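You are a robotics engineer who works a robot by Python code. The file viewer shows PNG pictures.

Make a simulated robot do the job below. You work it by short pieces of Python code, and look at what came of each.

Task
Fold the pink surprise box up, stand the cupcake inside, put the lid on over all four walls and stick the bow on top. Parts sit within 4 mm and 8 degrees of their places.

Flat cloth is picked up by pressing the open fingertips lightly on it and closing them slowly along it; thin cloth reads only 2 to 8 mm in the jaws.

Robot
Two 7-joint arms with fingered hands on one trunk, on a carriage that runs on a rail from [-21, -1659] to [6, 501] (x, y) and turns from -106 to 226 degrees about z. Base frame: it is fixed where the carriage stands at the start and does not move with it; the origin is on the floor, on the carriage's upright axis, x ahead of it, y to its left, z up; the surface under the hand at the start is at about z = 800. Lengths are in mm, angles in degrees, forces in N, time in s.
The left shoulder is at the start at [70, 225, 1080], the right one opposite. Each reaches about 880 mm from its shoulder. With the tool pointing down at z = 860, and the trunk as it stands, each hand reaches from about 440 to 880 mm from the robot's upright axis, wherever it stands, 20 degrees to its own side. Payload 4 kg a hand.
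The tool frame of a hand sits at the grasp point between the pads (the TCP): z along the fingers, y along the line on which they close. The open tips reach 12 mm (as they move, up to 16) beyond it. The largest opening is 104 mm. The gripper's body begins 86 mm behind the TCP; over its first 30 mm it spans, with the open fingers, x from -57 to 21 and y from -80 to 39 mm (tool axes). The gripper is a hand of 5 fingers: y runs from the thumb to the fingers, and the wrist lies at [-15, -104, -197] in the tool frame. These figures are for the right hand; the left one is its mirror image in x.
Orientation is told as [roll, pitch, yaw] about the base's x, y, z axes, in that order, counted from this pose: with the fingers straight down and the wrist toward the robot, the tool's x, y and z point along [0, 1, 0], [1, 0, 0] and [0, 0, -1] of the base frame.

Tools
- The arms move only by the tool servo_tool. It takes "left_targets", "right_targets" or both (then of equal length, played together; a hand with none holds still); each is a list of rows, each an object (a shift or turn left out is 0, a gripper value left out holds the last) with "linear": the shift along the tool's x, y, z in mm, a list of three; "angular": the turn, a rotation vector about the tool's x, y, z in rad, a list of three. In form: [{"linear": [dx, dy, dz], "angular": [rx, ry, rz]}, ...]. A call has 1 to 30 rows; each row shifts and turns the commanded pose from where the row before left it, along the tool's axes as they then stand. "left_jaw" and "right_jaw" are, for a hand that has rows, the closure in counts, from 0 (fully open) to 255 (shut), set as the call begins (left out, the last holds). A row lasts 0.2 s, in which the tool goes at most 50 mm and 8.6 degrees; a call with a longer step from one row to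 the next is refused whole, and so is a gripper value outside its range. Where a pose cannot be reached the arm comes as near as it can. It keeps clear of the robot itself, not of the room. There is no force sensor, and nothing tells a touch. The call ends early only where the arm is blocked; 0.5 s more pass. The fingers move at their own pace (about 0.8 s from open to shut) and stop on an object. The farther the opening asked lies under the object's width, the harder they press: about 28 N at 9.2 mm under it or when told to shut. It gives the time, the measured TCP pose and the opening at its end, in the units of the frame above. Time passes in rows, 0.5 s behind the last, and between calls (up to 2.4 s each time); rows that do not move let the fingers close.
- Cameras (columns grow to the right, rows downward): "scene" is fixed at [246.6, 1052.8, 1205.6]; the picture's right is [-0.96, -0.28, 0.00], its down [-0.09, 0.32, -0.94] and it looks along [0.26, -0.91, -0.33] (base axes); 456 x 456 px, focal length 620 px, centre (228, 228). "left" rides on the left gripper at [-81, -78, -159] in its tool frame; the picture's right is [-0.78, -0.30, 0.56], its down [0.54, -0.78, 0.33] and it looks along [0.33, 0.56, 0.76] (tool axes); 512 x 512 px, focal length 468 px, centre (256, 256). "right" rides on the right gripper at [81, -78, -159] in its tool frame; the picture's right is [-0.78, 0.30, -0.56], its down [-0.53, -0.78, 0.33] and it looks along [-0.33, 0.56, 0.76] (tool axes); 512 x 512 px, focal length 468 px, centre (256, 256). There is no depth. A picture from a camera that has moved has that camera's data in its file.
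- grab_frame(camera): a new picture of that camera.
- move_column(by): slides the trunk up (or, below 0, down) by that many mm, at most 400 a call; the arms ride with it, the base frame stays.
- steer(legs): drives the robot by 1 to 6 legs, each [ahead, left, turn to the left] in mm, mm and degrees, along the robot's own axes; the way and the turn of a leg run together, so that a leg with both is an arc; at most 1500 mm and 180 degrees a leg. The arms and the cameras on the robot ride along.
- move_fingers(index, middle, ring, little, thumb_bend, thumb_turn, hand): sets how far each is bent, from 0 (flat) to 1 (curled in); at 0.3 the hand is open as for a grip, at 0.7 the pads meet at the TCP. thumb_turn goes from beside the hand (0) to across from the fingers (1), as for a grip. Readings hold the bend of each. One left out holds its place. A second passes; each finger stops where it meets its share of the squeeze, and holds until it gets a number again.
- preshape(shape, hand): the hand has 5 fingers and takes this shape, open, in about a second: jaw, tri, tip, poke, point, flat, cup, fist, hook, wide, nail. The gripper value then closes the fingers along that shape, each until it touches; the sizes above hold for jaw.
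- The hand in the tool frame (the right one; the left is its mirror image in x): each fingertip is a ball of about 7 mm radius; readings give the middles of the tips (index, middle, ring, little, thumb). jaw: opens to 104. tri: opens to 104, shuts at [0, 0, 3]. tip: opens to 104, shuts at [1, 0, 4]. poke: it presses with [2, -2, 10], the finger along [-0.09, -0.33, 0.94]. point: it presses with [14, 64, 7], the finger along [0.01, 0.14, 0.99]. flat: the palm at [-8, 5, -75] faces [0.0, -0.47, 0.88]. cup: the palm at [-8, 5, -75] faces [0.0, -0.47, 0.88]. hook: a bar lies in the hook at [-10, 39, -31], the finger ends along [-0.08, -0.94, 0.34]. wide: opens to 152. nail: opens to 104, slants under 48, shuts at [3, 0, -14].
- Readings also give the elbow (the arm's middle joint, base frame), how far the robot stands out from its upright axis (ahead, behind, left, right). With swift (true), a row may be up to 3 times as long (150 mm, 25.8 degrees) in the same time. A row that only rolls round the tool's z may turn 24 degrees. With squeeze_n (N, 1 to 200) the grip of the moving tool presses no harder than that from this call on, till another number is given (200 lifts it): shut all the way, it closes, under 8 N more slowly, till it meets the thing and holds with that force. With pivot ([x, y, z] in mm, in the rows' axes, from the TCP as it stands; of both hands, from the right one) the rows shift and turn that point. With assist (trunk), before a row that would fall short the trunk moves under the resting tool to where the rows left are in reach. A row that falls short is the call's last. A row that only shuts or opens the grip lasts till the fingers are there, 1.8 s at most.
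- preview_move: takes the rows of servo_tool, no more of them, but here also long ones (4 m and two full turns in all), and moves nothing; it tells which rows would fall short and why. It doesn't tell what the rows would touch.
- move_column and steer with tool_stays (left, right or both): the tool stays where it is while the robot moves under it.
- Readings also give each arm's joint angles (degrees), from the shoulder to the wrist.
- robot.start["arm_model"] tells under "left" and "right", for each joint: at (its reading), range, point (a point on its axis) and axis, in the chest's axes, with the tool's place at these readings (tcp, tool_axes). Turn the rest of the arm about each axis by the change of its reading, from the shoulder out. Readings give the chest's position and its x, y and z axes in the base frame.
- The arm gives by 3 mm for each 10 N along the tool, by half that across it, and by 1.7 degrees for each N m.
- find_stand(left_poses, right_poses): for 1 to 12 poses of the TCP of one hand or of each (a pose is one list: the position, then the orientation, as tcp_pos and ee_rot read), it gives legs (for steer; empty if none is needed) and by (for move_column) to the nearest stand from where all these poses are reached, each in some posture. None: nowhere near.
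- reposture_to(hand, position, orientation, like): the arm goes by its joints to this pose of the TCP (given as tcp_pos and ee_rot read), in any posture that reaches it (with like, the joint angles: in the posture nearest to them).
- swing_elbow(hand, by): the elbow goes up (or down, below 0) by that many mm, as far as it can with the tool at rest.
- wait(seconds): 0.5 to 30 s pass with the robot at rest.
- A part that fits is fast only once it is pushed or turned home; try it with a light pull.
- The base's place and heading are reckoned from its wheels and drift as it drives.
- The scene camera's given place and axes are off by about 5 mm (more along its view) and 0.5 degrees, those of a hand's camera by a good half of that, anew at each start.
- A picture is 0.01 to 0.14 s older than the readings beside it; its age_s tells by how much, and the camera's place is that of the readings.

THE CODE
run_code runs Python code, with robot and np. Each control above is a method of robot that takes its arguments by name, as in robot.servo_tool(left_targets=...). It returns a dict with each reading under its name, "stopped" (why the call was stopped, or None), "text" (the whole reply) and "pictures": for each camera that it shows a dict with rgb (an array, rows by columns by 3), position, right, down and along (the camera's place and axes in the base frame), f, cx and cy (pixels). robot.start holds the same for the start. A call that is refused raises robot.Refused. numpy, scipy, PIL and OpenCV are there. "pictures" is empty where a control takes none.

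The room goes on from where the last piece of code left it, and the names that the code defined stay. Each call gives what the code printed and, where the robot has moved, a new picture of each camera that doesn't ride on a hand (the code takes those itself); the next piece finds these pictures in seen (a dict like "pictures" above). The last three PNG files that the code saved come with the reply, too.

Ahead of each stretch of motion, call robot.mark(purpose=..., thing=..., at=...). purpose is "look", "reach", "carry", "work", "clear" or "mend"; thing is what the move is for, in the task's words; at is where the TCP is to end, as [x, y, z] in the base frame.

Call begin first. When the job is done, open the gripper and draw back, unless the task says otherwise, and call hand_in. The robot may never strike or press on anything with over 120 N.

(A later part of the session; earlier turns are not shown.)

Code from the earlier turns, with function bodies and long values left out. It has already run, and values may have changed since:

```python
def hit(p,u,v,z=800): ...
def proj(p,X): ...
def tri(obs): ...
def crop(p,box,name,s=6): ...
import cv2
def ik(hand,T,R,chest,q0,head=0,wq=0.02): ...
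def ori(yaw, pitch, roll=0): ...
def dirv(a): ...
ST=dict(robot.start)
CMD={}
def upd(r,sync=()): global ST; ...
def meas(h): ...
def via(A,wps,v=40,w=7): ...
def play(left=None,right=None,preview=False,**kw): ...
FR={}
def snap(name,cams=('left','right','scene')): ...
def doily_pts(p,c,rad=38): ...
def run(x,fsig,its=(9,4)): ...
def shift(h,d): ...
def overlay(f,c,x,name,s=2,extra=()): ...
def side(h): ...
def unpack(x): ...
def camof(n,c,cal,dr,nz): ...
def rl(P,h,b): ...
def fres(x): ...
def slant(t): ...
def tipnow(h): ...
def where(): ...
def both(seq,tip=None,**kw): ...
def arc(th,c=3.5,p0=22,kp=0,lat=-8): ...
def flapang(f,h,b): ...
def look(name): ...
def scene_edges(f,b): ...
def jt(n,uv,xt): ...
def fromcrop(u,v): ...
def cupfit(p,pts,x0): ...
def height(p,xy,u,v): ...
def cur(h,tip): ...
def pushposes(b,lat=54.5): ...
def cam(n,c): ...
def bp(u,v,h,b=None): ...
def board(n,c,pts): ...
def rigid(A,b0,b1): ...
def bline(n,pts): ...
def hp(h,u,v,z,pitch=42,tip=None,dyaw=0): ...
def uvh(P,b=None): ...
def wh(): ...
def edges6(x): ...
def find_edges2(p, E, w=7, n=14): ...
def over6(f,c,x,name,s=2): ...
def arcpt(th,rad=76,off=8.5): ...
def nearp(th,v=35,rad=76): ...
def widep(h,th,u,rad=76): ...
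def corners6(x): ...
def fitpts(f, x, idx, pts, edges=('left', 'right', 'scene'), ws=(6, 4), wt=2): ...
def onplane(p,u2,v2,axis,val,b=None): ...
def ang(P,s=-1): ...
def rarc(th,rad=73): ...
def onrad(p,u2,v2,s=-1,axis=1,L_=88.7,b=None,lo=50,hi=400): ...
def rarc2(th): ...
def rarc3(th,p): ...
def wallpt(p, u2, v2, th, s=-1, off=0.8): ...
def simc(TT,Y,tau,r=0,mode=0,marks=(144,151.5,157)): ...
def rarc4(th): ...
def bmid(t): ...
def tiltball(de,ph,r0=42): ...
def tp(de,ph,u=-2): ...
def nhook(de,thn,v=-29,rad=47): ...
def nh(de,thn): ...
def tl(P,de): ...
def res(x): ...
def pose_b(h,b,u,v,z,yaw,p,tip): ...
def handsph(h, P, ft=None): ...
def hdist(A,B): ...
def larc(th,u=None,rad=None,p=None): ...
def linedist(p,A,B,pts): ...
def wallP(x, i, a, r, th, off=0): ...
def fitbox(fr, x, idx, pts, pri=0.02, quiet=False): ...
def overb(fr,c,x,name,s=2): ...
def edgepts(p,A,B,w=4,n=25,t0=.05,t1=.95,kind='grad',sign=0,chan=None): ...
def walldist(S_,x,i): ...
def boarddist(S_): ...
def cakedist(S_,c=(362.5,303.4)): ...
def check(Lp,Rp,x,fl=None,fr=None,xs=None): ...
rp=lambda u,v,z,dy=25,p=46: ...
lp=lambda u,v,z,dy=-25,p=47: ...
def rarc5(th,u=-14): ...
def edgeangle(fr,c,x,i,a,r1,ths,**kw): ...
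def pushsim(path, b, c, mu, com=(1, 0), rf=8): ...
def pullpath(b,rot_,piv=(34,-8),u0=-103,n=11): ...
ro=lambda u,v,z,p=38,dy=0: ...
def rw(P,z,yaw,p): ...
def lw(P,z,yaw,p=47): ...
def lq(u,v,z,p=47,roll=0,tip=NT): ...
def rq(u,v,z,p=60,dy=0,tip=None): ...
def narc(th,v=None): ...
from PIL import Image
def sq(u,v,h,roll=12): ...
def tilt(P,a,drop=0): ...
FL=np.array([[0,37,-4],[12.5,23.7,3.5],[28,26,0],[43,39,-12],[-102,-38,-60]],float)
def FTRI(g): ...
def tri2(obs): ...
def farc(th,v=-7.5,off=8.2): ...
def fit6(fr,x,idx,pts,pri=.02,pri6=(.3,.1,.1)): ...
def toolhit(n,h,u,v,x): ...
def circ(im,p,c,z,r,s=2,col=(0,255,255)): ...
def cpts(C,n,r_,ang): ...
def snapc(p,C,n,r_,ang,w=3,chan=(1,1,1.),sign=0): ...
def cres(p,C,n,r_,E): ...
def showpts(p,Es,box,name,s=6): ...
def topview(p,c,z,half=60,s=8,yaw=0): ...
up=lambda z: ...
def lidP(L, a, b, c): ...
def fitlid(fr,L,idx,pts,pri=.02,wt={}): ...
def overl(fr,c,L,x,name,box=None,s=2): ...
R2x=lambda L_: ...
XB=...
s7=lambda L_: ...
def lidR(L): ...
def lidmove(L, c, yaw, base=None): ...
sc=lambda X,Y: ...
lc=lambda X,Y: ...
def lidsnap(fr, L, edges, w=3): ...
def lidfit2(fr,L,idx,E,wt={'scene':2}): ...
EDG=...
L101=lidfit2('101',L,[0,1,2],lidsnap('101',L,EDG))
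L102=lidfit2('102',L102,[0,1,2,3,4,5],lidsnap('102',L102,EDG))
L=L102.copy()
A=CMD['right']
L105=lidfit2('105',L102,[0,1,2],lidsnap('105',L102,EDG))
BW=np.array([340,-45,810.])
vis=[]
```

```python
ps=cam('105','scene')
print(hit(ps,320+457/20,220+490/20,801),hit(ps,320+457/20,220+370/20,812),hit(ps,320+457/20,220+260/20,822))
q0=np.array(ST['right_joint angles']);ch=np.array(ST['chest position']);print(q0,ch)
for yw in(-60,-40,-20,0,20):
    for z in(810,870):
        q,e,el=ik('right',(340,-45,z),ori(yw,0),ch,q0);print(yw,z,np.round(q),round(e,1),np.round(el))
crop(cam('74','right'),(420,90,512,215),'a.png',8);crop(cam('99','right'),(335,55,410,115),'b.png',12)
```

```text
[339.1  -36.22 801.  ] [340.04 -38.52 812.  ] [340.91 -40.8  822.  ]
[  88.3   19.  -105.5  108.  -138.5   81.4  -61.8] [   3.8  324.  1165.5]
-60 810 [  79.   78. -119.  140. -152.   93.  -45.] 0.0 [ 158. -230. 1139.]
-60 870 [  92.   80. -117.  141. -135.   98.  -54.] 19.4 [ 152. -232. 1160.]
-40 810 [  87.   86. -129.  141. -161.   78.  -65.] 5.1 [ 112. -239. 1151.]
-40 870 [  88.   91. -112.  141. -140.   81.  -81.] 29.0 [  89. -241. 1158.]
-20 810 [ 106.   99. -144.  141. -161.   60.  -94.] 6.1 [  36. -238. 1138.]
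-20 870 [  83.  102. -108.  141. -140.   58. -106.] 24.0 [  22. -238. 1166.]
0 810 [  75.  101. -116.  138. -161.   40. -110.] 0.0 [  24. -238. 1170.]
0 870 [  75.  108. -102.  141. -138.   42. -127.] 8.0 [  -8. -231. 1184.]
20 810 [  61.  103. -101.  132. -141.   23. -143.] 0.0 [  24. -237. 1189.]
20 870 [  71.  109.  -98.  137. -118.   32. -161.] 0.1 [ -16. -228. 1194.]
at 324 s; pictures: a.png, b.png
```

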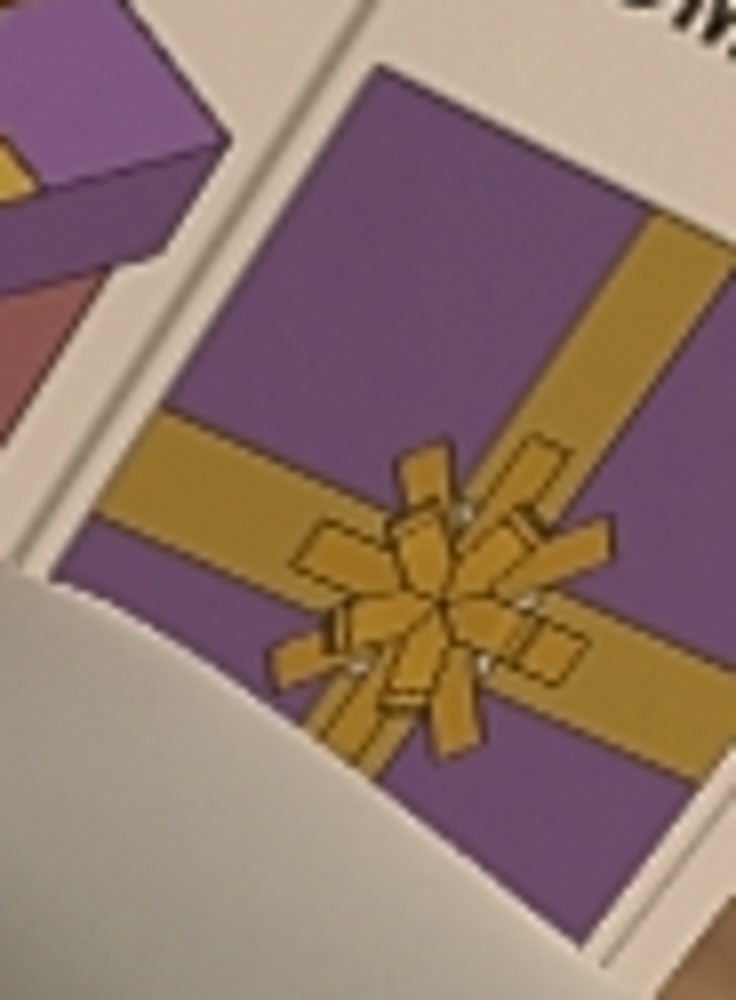

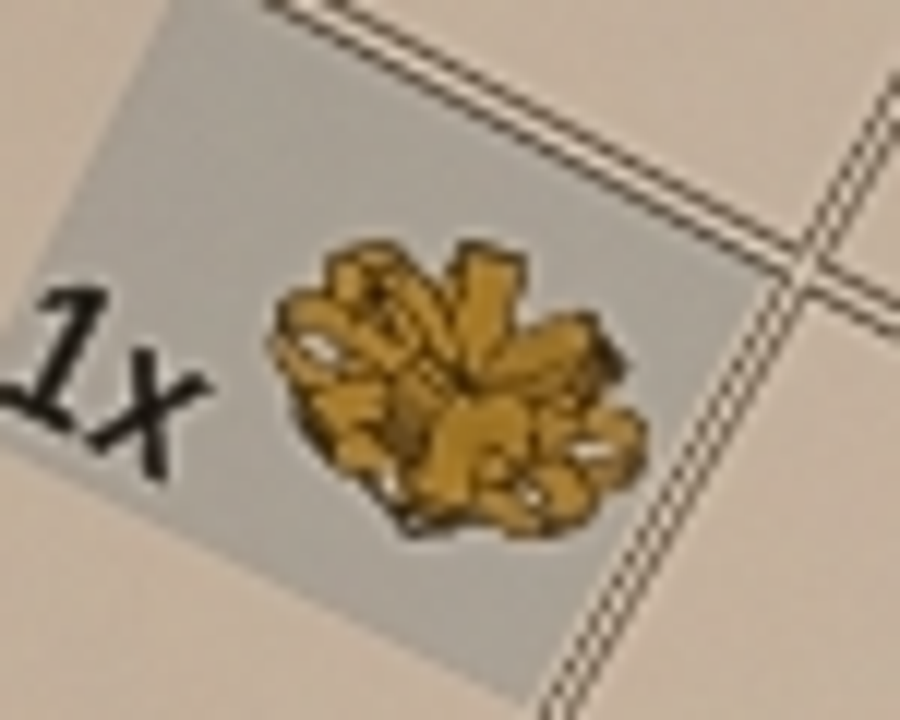

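```python
A=CMD['right'];BW=np.array([339.5,-37.,800]);YB_=12
HB=(np.array([BW[0]+3,BW[1],852.]),ori(YB_,0))
W=[(A[0]+[0,0,30],A[1],12),(np.array([520,250,925.]),ori(-8,-1,6),35),(np.array([420,40,895.]),ori(8,0,0),45),(np.array([356,-30,865.]),ori(YB_,0),30),HB+(12,)]
Rp=[A]*3+via(A,W,w=8);print(len(Rp))
check([CMD['left']],Rp[4:11],XB,FL,[[6,72,-5],[-11,72,-4],[-26,72,-8],[-43,69,-28],[0,-72,-6]])
r=play(right=Rp+[(np.array([BW[0],BW[1],812.]),ori(YB_,0))],preview=True)
q=q0.copy()
for P in Rp[3:]+[(np.array([BW[0],BW[1],812.]),ori(YB_,0))]:
    q,e,el=ik('right',P[0],P[1],ch,q);print(np.round(P[0]),np.round(q),round(e,1),np.round(el))
```

```text
21
0 hh 113.7 L [117.4, 127.4, 199.3, 122.7] 119.6 276.5 R [35.4, 15.2, 38.8, 23.2] 118.2 109.9
1 hh 111.6 L [117.4, 127.4, 199.3, 122.7] 119.6 276.5 R [41.4, 22.0, 46.7, 29.9] 123.2 115.2
2 hh 134.1 L [117.4, 127.4, 199.3, 122.7] 119.6 276.5 R [60.3, 25.0, 31.3, 33.6] 129.8 102.2
3 hh 158.0 L [117.4, 127.4, 199.3, 122.7] 119.6 276.5 R [82.0, 29.6, 30.6, 37.1] 136.4 95.8
4 hh 183.0 L [117.4, 127.4, 199.3, 122.7] 119.6 276.5 R [105.0, 49.0, 41.4, 40.7] 142.8 98.7
5 hh 222.5 L [117.4, 127.4, 199.3, 122.7] 119.6 276.5 R [135.5, 81.6, 50.6, 48.9] 151.6 105.8
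6 hh 256.0 L [117.4, 127.4, 199.3, 122.7] 119.6 276.5 R [168.2, 117.7, 75.7, 73.7] 160.5 124.8
every row is in reach
right fingertips at the last pose, as now bent (base frame): [[409.0, -17.0, 818.0], [397.0, -37.0, 809.0], [397.0, -54.0, 813.0], [414.0, -66.0, 839.0], [274.0, -53.0, 814.0]]
[546. 331. 893.] [  89.   19. -105.  108. -137.   82.  -62.] 0.0 [ 401.    5. 1157.]
[546. 331. 903.] [  90.   19. -104.  109. -136.   83.  -63.] 0.0 [ 401.    4. 1162.]
[546. 331. 913.] [  91.   20. -103.  109. -135.   83.  -63.] 0.0 [ 401.    3. 1168.]
[537. 304. 917.] [  93.   25. -104.  113. -134.   82.  -67.] 0.0 [ 391.  -25. 1175.]
[529. 277. 921.] [  94.   30. -104.  117. -133.   80.  -71.] 0.0 [ 378.  -53. 1182.]
[520. 250. 925.] [  95.   35. -105.  121. -132.   77.  -76.] 0.0 [ 363.  -80. 1188.]
[503. 215. 920.] [  96.   42. -107.  126. -133.   75.  -80.] 0.0 [ 339. -114. 1188.]
[487. 180. 915.] [  97.   49. -109.  130. -135.   72.  -84.] 0.0 [ 308. -147. 1186.]
[470. 145. 910.] [  97.   57. -111.  134. -137.   69.  -90.] 0.0 [ 272. -177. 1183.]
[453. 110. 905.] [  98.   66. -114.  136. -138.   65.  -98.] 0.0 [ 229. -204. 1179.]
[437.  75. 900.] [  98.   75. -115.  138. -138.   60. -107.] 0.0 [ 181. -224. 1173.]
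[420.  40. 895.] [  99.   84. -116.  139. -136.   56. -118.] 0.0 [ 129. -237. 1165.]
[404.  22. 888.] [  98.   90. -117.  140. -136.   53. -124.] 0.0 [  95. -241. 1159.]
[388.   5. 880.] [  97.   95. -118.  140. -135.   50. -130.] 0.0 [  61. -241. 1155.]
[372. -12. 872.] [  95.  101. -118.  140. -134.   46. -137.] 0.0 [  28. -238. 1152.]
[356. -30. 865.] [  93.  106. -118.  139. -131.   42. -144.] 0.0 [  -2. -233. 1152.]
[349. -34. 858.] [  92.  107. -119.  139. -132.   41. -145.] 0.0 [  -9. -231. 1153.]
[342. -37. 852.] [  92.  108. -120.  139. -133.   39. -145.] 0.0 [ -17. -229. 1153.]
[340. -37. 812.] [  93.  105. -130.  136. -145.   35. -137.] 0.0 [  -0. -233. 1149.]
at 324 s; pictures: scene
```

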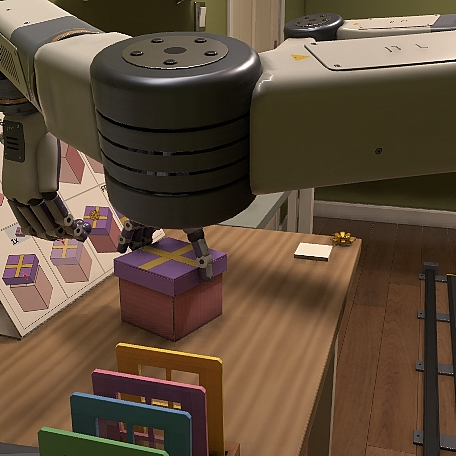

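```python
robot.mark(purpose="clear",thing="lid",at=[float(v) for v in Rp[5][0]])
r=play(right=Rp[:6],right_jaw=36);print(ST['right_fingertips'])
snap('106')
robot.mark(purpose="reach",thing="bow",at=[float(v) for v in HB[0]])
r=robot.preshape(shape='tri',hand='right');upd(r)
r=play(right=Rp[6:],right_jaw=95);print(meas('right')[0],CMD['right'][0],ST['right_ee_rot'],ST['right_fingertips'],ST['right_joint angles'])
snap('107');overl('107','scene',L102,XB,'a.png',(100,210,240,345),7);overb('107','right',XB,'right.png');overl('107','left',L102,None,'left.png',(250,280,512,512),4)
```

```text
[[5.9, 72.9, -5.2], [-12.0, 73.1, -3.2], [-27.3, 72.9, -8.3], [-44.0, 68.9, -28.4], [0.0, -73.3, -6.2]]
[342.9 -39.8 852.3] [342.5 -37.  852. ] [0.1, -0.1, 12.1] [[8.7, 40.1, 4.7], [-9.1, 39.7, 2.8], [-24.7, -6.8, -54.5], [-35.9, -9.3, -62.4], [-0.2, -40.0, 2.9]] [96.3, 109.1, -123.4, 138.7, -132.2, 40.4, -147.5]
at 331 s; pictures: scene, a.png, right.png, left.png
```

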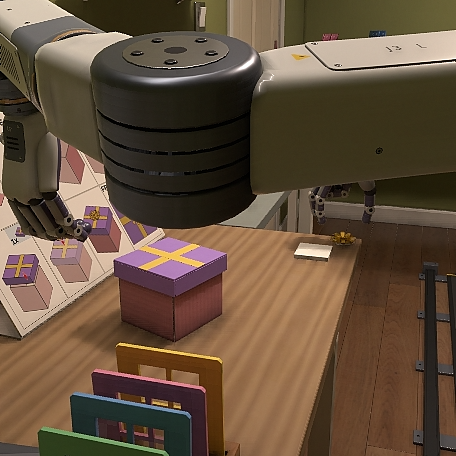

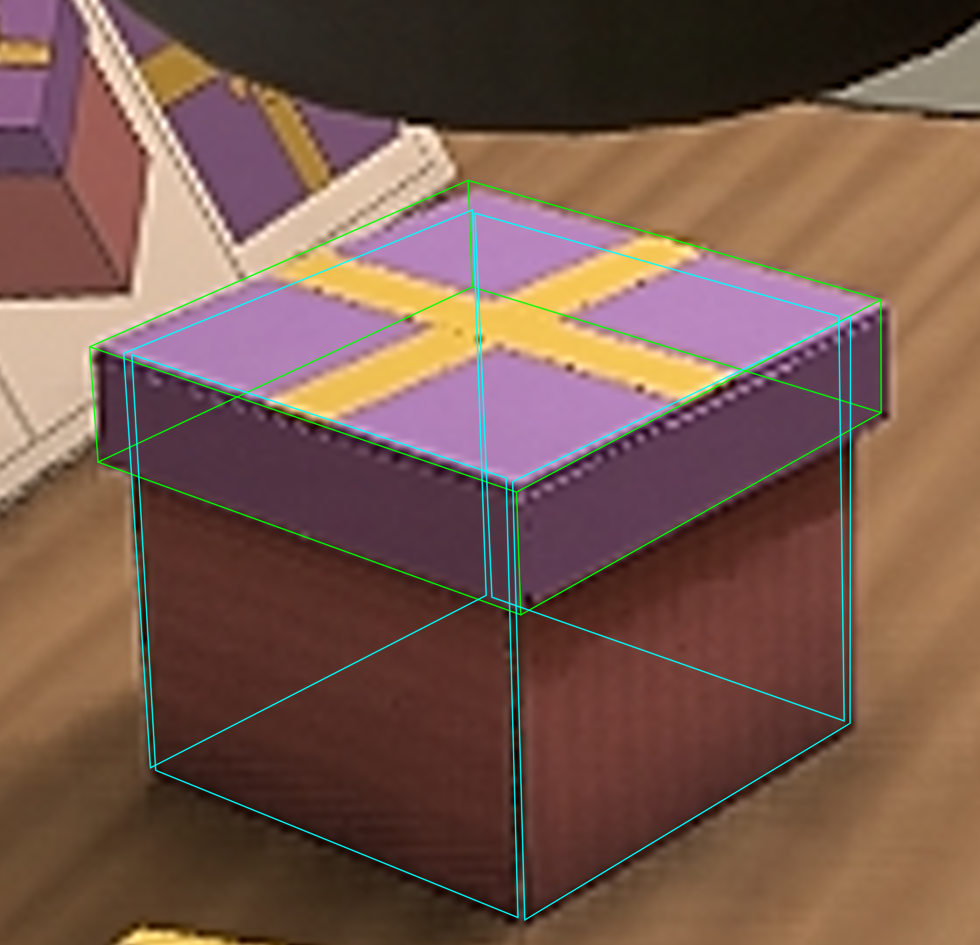

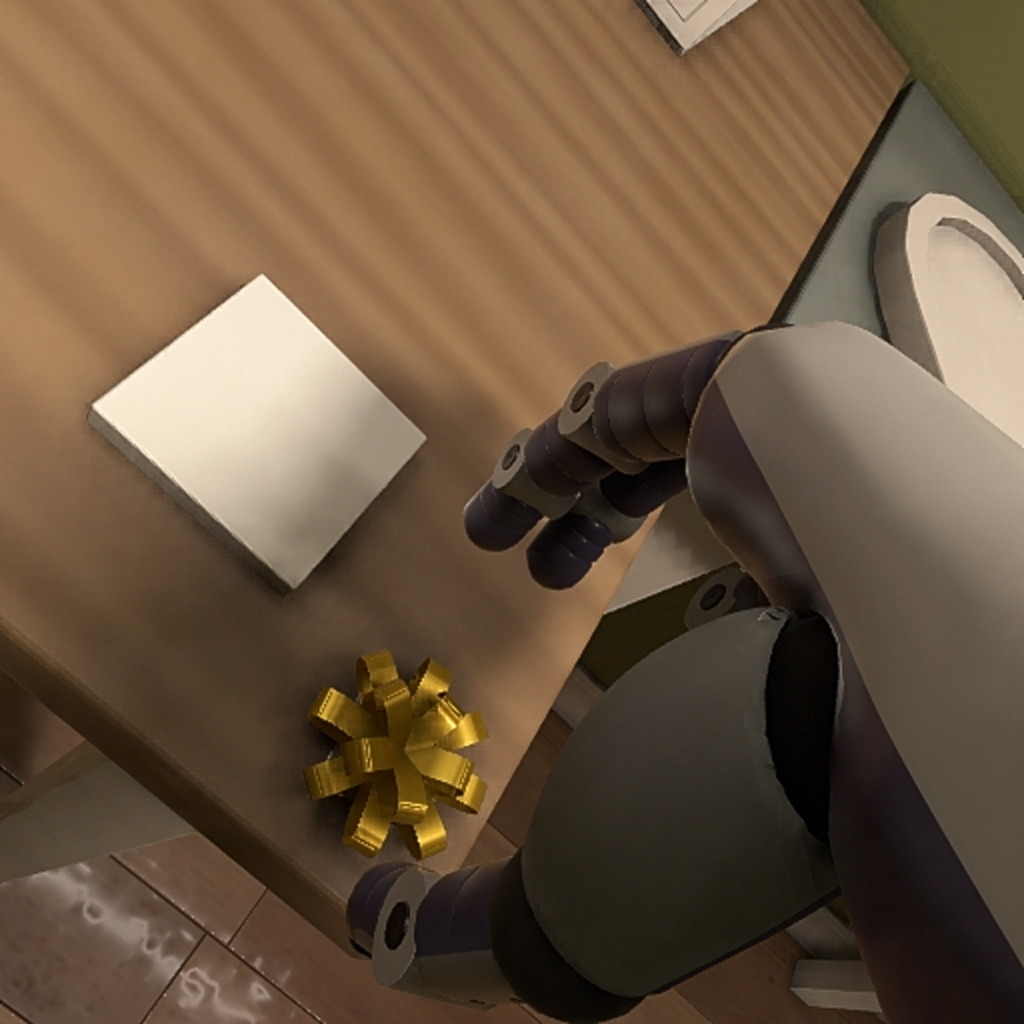

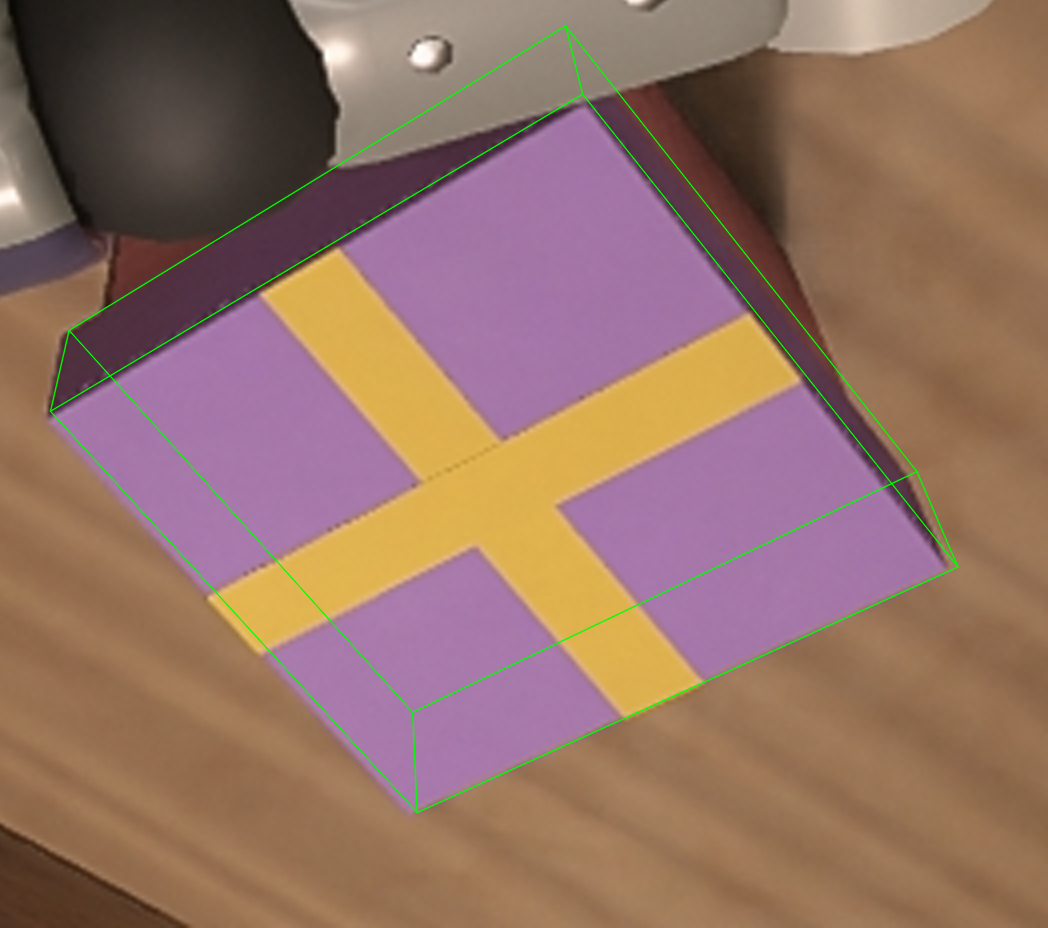

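```python
pr=cam('107','right');crop(pr,(140,315,255,440),'a.png',8)
Q,e=tri([(pr,407/2,750/2),(cam('107','scene'),320+457/20,220+345/20)]);print(Q,e)
im=topview(pr,Q,811,35,13,0);im=np.clip(im*1.3,0,255).astype(np.uint8);cv2.circle(im,(455,455),int(23.5*13),(0,255,255),1);Image.fromarray(im).save('b.png')
acc=sum(np.asarray(FR[k]['scene']['rgb'],float) for k in('99','100','101','102','103','104','105','106'))/8
Image.fromarray(np.clip(acc*1.5,0,255).astype(np.uint8)).crop((324,224,364,254)).resize((960,720),Image.BICUBIC).save('c.png')
```

```text
[341.48 -45.8  812.17] [array([-1.2,  1.2]), array([-0.3, -0.2])]
at 331 s; pictures: a.png, b.png, c.png
```

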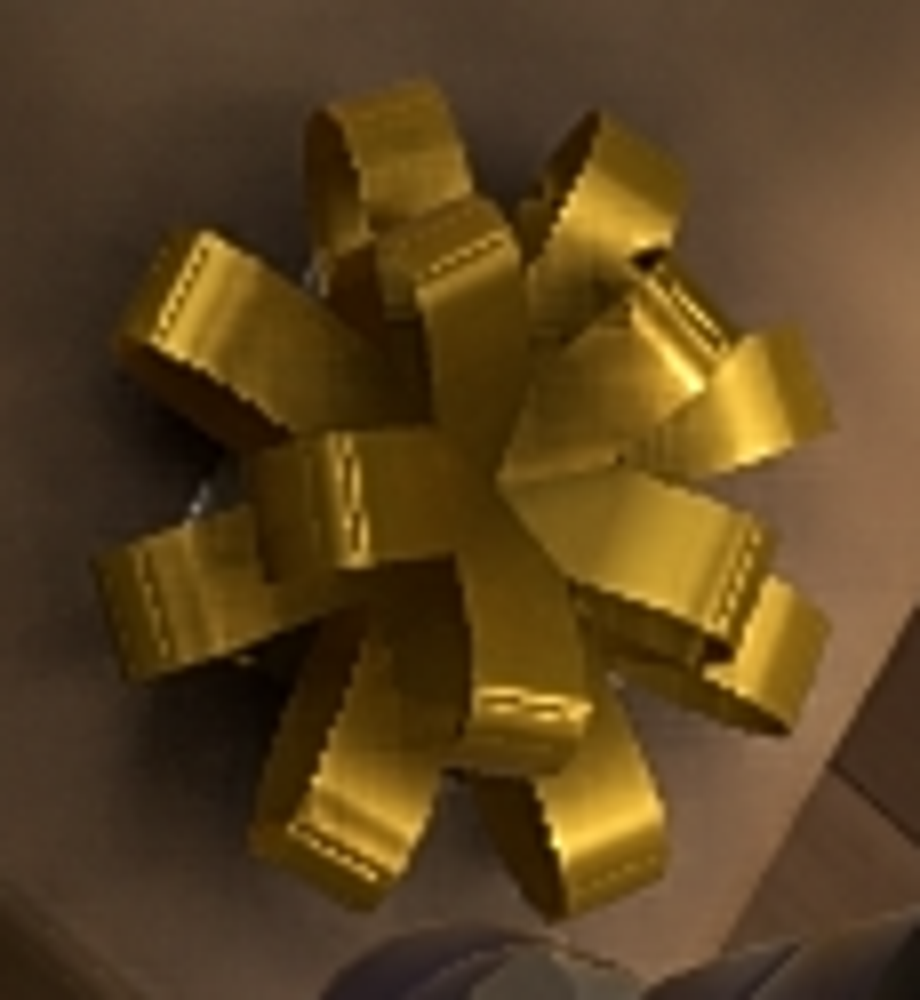

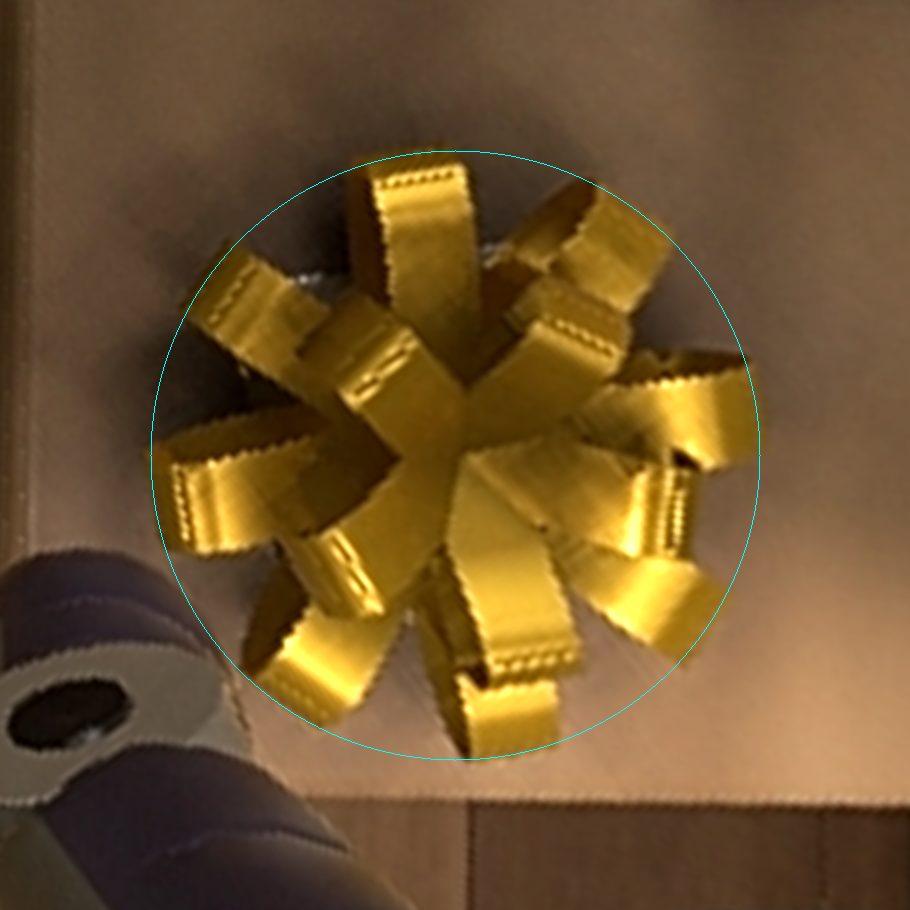

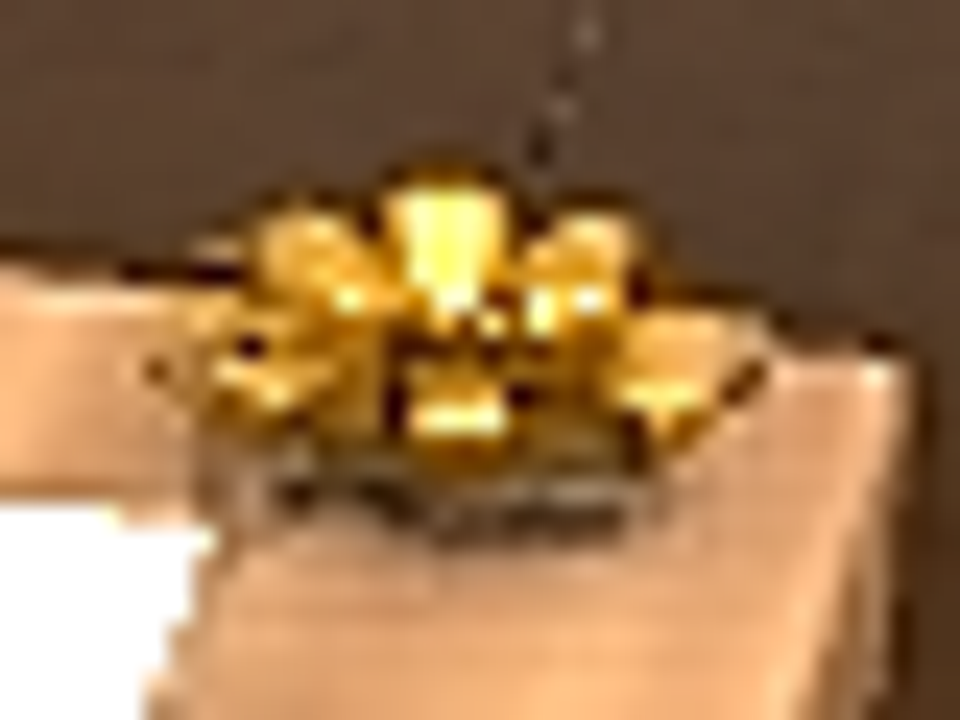

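```python
RBW=ori(10,0);G=(np.array([341.2,-43.6,814.]),RBW)
robot.mark(purpose="reach",thing="bow",at=[float(v) for v in G[0]])
r=play(right=via(CMD['right'],[(G[0]+[0,0,20],RBW,10),G+(7,)]));T,R=meas('right');print(T,CMD['right'][0],ST['right_ee_rot'],ST['right_fingertips'],ST['right_joint angles'])
snap('108');pr=cam('108','right');crop(pr,(130,230,330,480),'a.png',4);crop(cam('108','scene'),(305,200,385,260),'b.png',12)
im=topview(pr,T,811,45,10,10);im=np.clip(im*1.3,0,255).astype(np.uint8);cv2.circle(im,(450,450),int(23.5*10),(0,255,255),1);Image.fromarray(im).save('c.png')
```

```text
[342.  -45.3 813.5] [341.2 -43.6 814. ] [0.1, -0.1, 10.2] [[8.7, 40.1, 4.7], [-9.1, 39.7, 2.8], [-24.7, -6.8, -54.5], [-35.9, -9.3, -62.4], [-0.2, -40.0, 2.9]] [90.8, 105.6, -126.2, 135.6, -144.0, 34.9, -136.6]
at 332 s; pictures: scene, a.png, b.png, c.png
```

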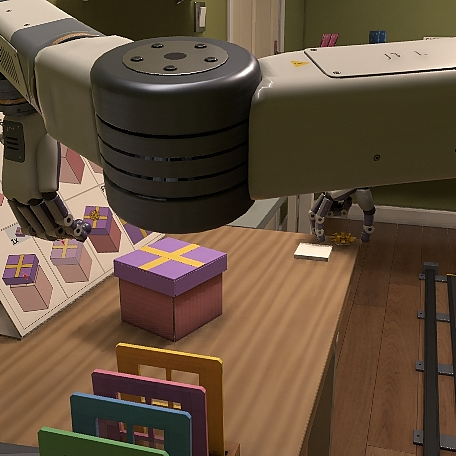

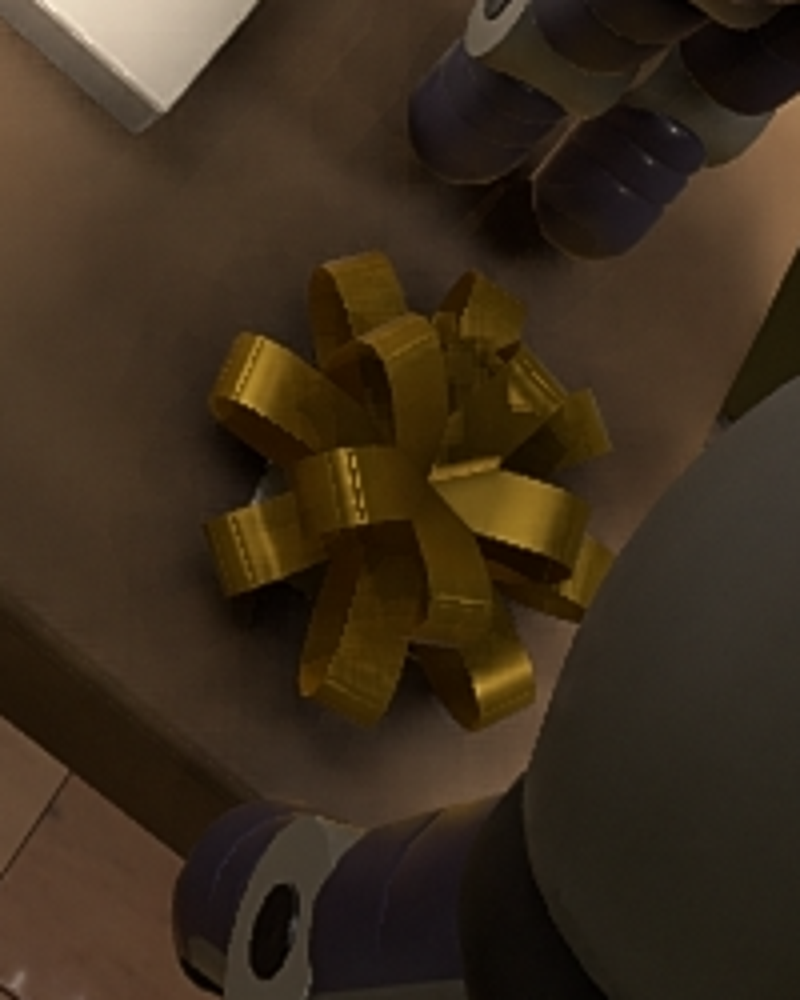

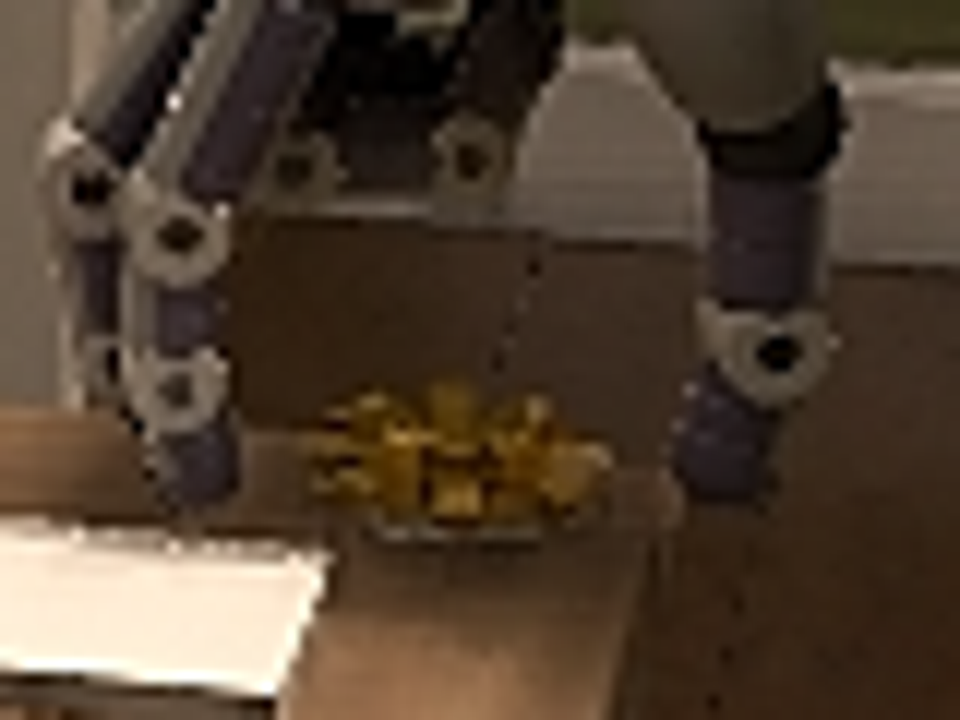

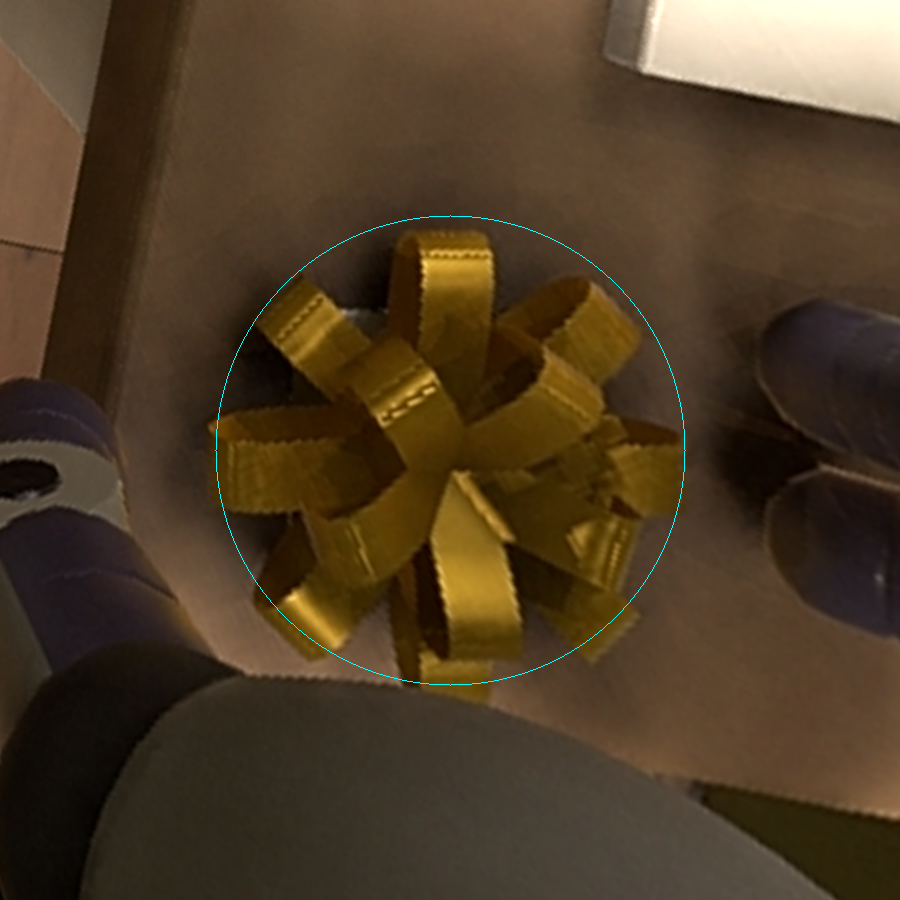

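```python
G=(G[0]-1.3*dirv(100),RBW)
r=play(right=[G],right_jaw=255,squeeze_n=5);print(meas('right')[0],ST['right_fingertips'],ST['right_finger_gap'],ST['time_s'])
snap('109')
if ST['right_finger_gap']>15:
    robot.mark(purpose="carry",thing="bow",at=[float(L105[0]),float(L105[1]),915.])
    r=play(right=[(G[0]+[0,0,z],RBW) for z in(0,4,9,15)]);print(meas('right')[0],ST['right_fingertips'],ST['right_finger_gap'],ST['time_s'])
snap('110')
crop(cam('109','right'),(130,230,330,480),'a.png',4);crop(cam('110','right'),(130,230,330,480),'b.png',4);crop(cam('110','scene'),(305,195,385,255),'c.png',12)
```

```text
[342.6 -45.5 814.2] [[9.3, 32.6, 4.0], [-8.5, 32.5, 3.4], [-24.7, -6.8, -54.5], [-35.9, -9.3, -62.4], [0.1, -34.2, 2.6]] 52.3 332.7
[340.7 -46.5 828.6] [[9.1, 24.2, 4.3], [-9.4, 25.0, 4.4], [-25.6, -6.8, -62.0], [-36.5, -7.6, -68.2], [0.0, -29.8, 2.3]] 37.2 334.3
at 334 s; pictures: scene, a.png, b.png, c.png
```

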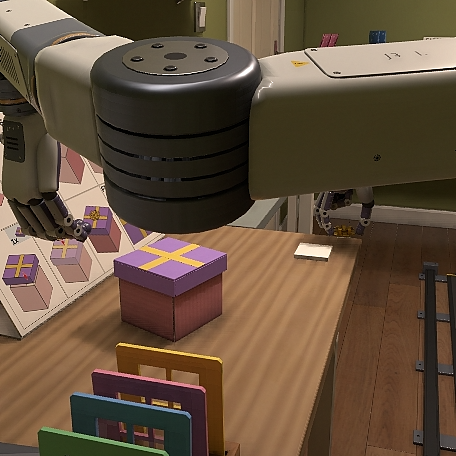

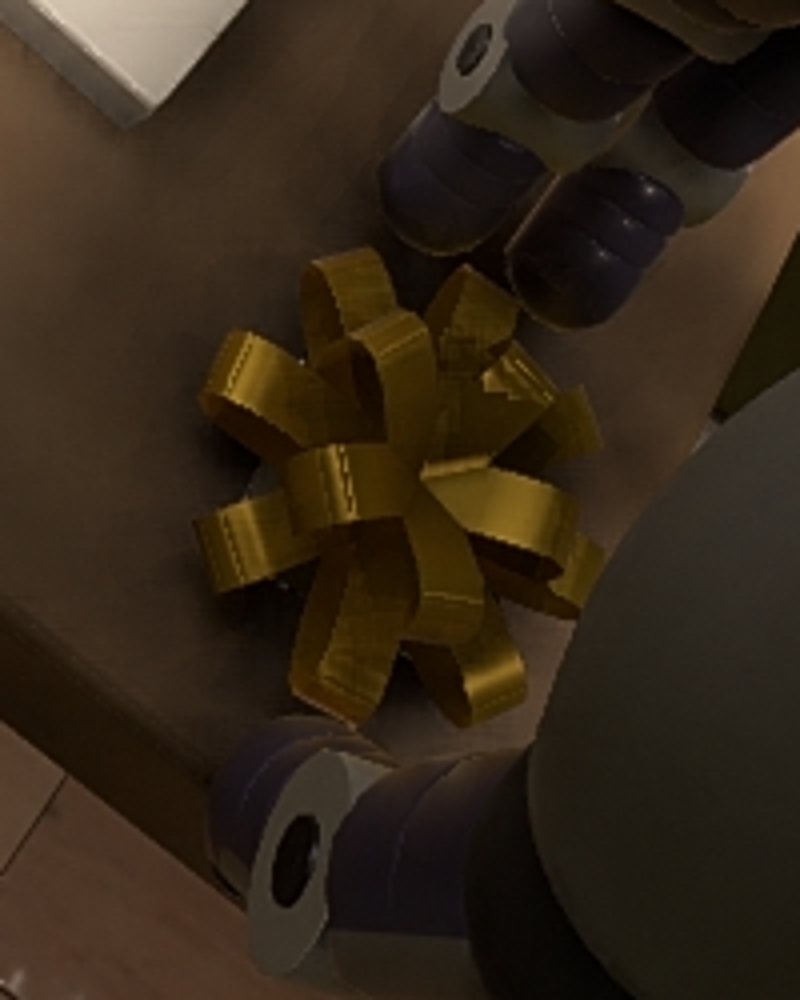

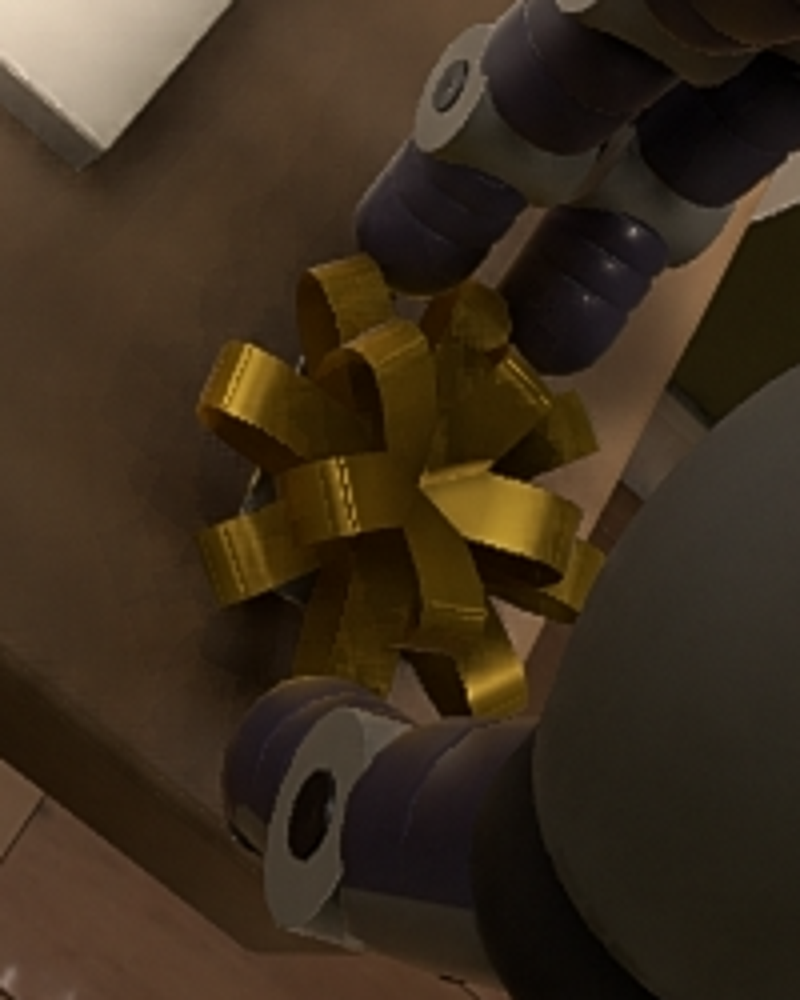

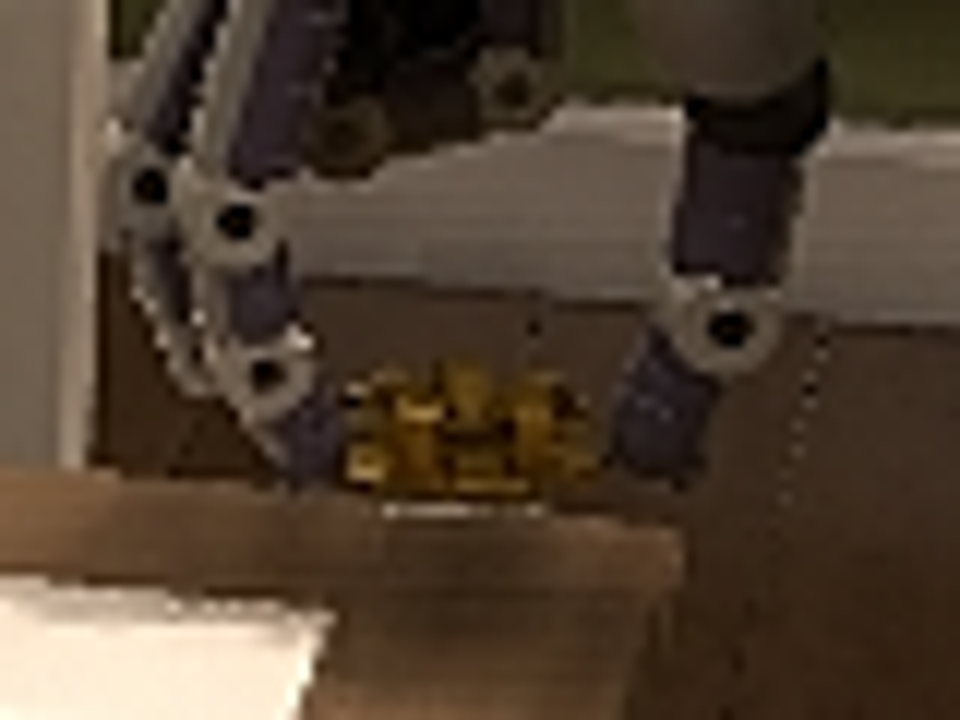

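```python
L=L102.copy();L[:6]=[539,321.5,892.9,-20.4,0,0]
LF=lidfit2('107',L,[0,1,2,3],lidsnap('107',L,EDG));LF=lidfit2('107',LF,[0,1,2,3],lidsnap('107',LF,EDG))
pr=cam('110','right');T,R=meas('right')
im=topview(pr,T,T[2]-2.5,45,10,10.2);im=np.clip(im*1.3,0,255).astype(np.uint8);cv2.circle(im,(450,450),int(23.5*10),(0,255,255),1);Image.fromarray(im).save('c.png')
RP=ori(LF[3]+1.5,0);off=RP@np.array([-.6,-1.2,0])
HP=(np.array([LF[0]-off[0]-.5,LF[1]-off[1]+.8,914.]),RP)
W=[(np.array([352,-35,858.]),ori(10,0),16),(np.array([420,50,905.]),ori(8,0),35),(np.array([505,230,935.]),ori(-8,0),45),(np.array([535,305,930.]),ori(-17,0),28),(HP[0]+[0,0,6],RP,12),HP+(6,)]
Rp=via(CMD['right'],W,w=8);print(len(Rp))
r=play(right=Rp,preview=True)
if 'every row is in reach' in r['text']:
    robot.mark(purpose="carry",thing="bow",at=[float(v) for v in HP[0]-[0,0,7]])
    r=play(right=Rp);print(meas('right')[0],CMD['right'][0],ST['right_ee_rot'],ST['right_fingertips'],ST['right_finger_gap'])
    snap('111');crop(cam('111','right'),(40,180,340,500),'a.png',3);overl('111','scene',LF,None,'b.png',(110,210,235,300),8);crop(cam('111','left'),(250,280,512,512),'left.png',4)
```

```text
[538.73 321.49 893.01 -20.95   0.     0.  ] rms 0.72
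[538.75 321.52 893.03 -20.95   0.     0.  ] rms 0.57
18
every row is in reach
right fingertips at the last pose, as now bent (base frame): [[565.0, 321.0, 910.0], [560.0, 304.0, 910.0], [524.0, 300.0, 976.0], [520.0, 290.0, 982.0], [512.0, 331.0, 911.0]]
[539.  321.8 914.6] [539.58 322.48 914.  ] [0.3, 0.0, -19.3] [[9.1, 24.2, 4.3], [-9.4, 25.0, 4.4], [-24.6, -6.2, -62.4], [-35.2, -5.7, -67.5], [0.8, -29.8, 2.3]] 38.7
at 338 s; pictures: scene, a.png, b.png, left.png
```

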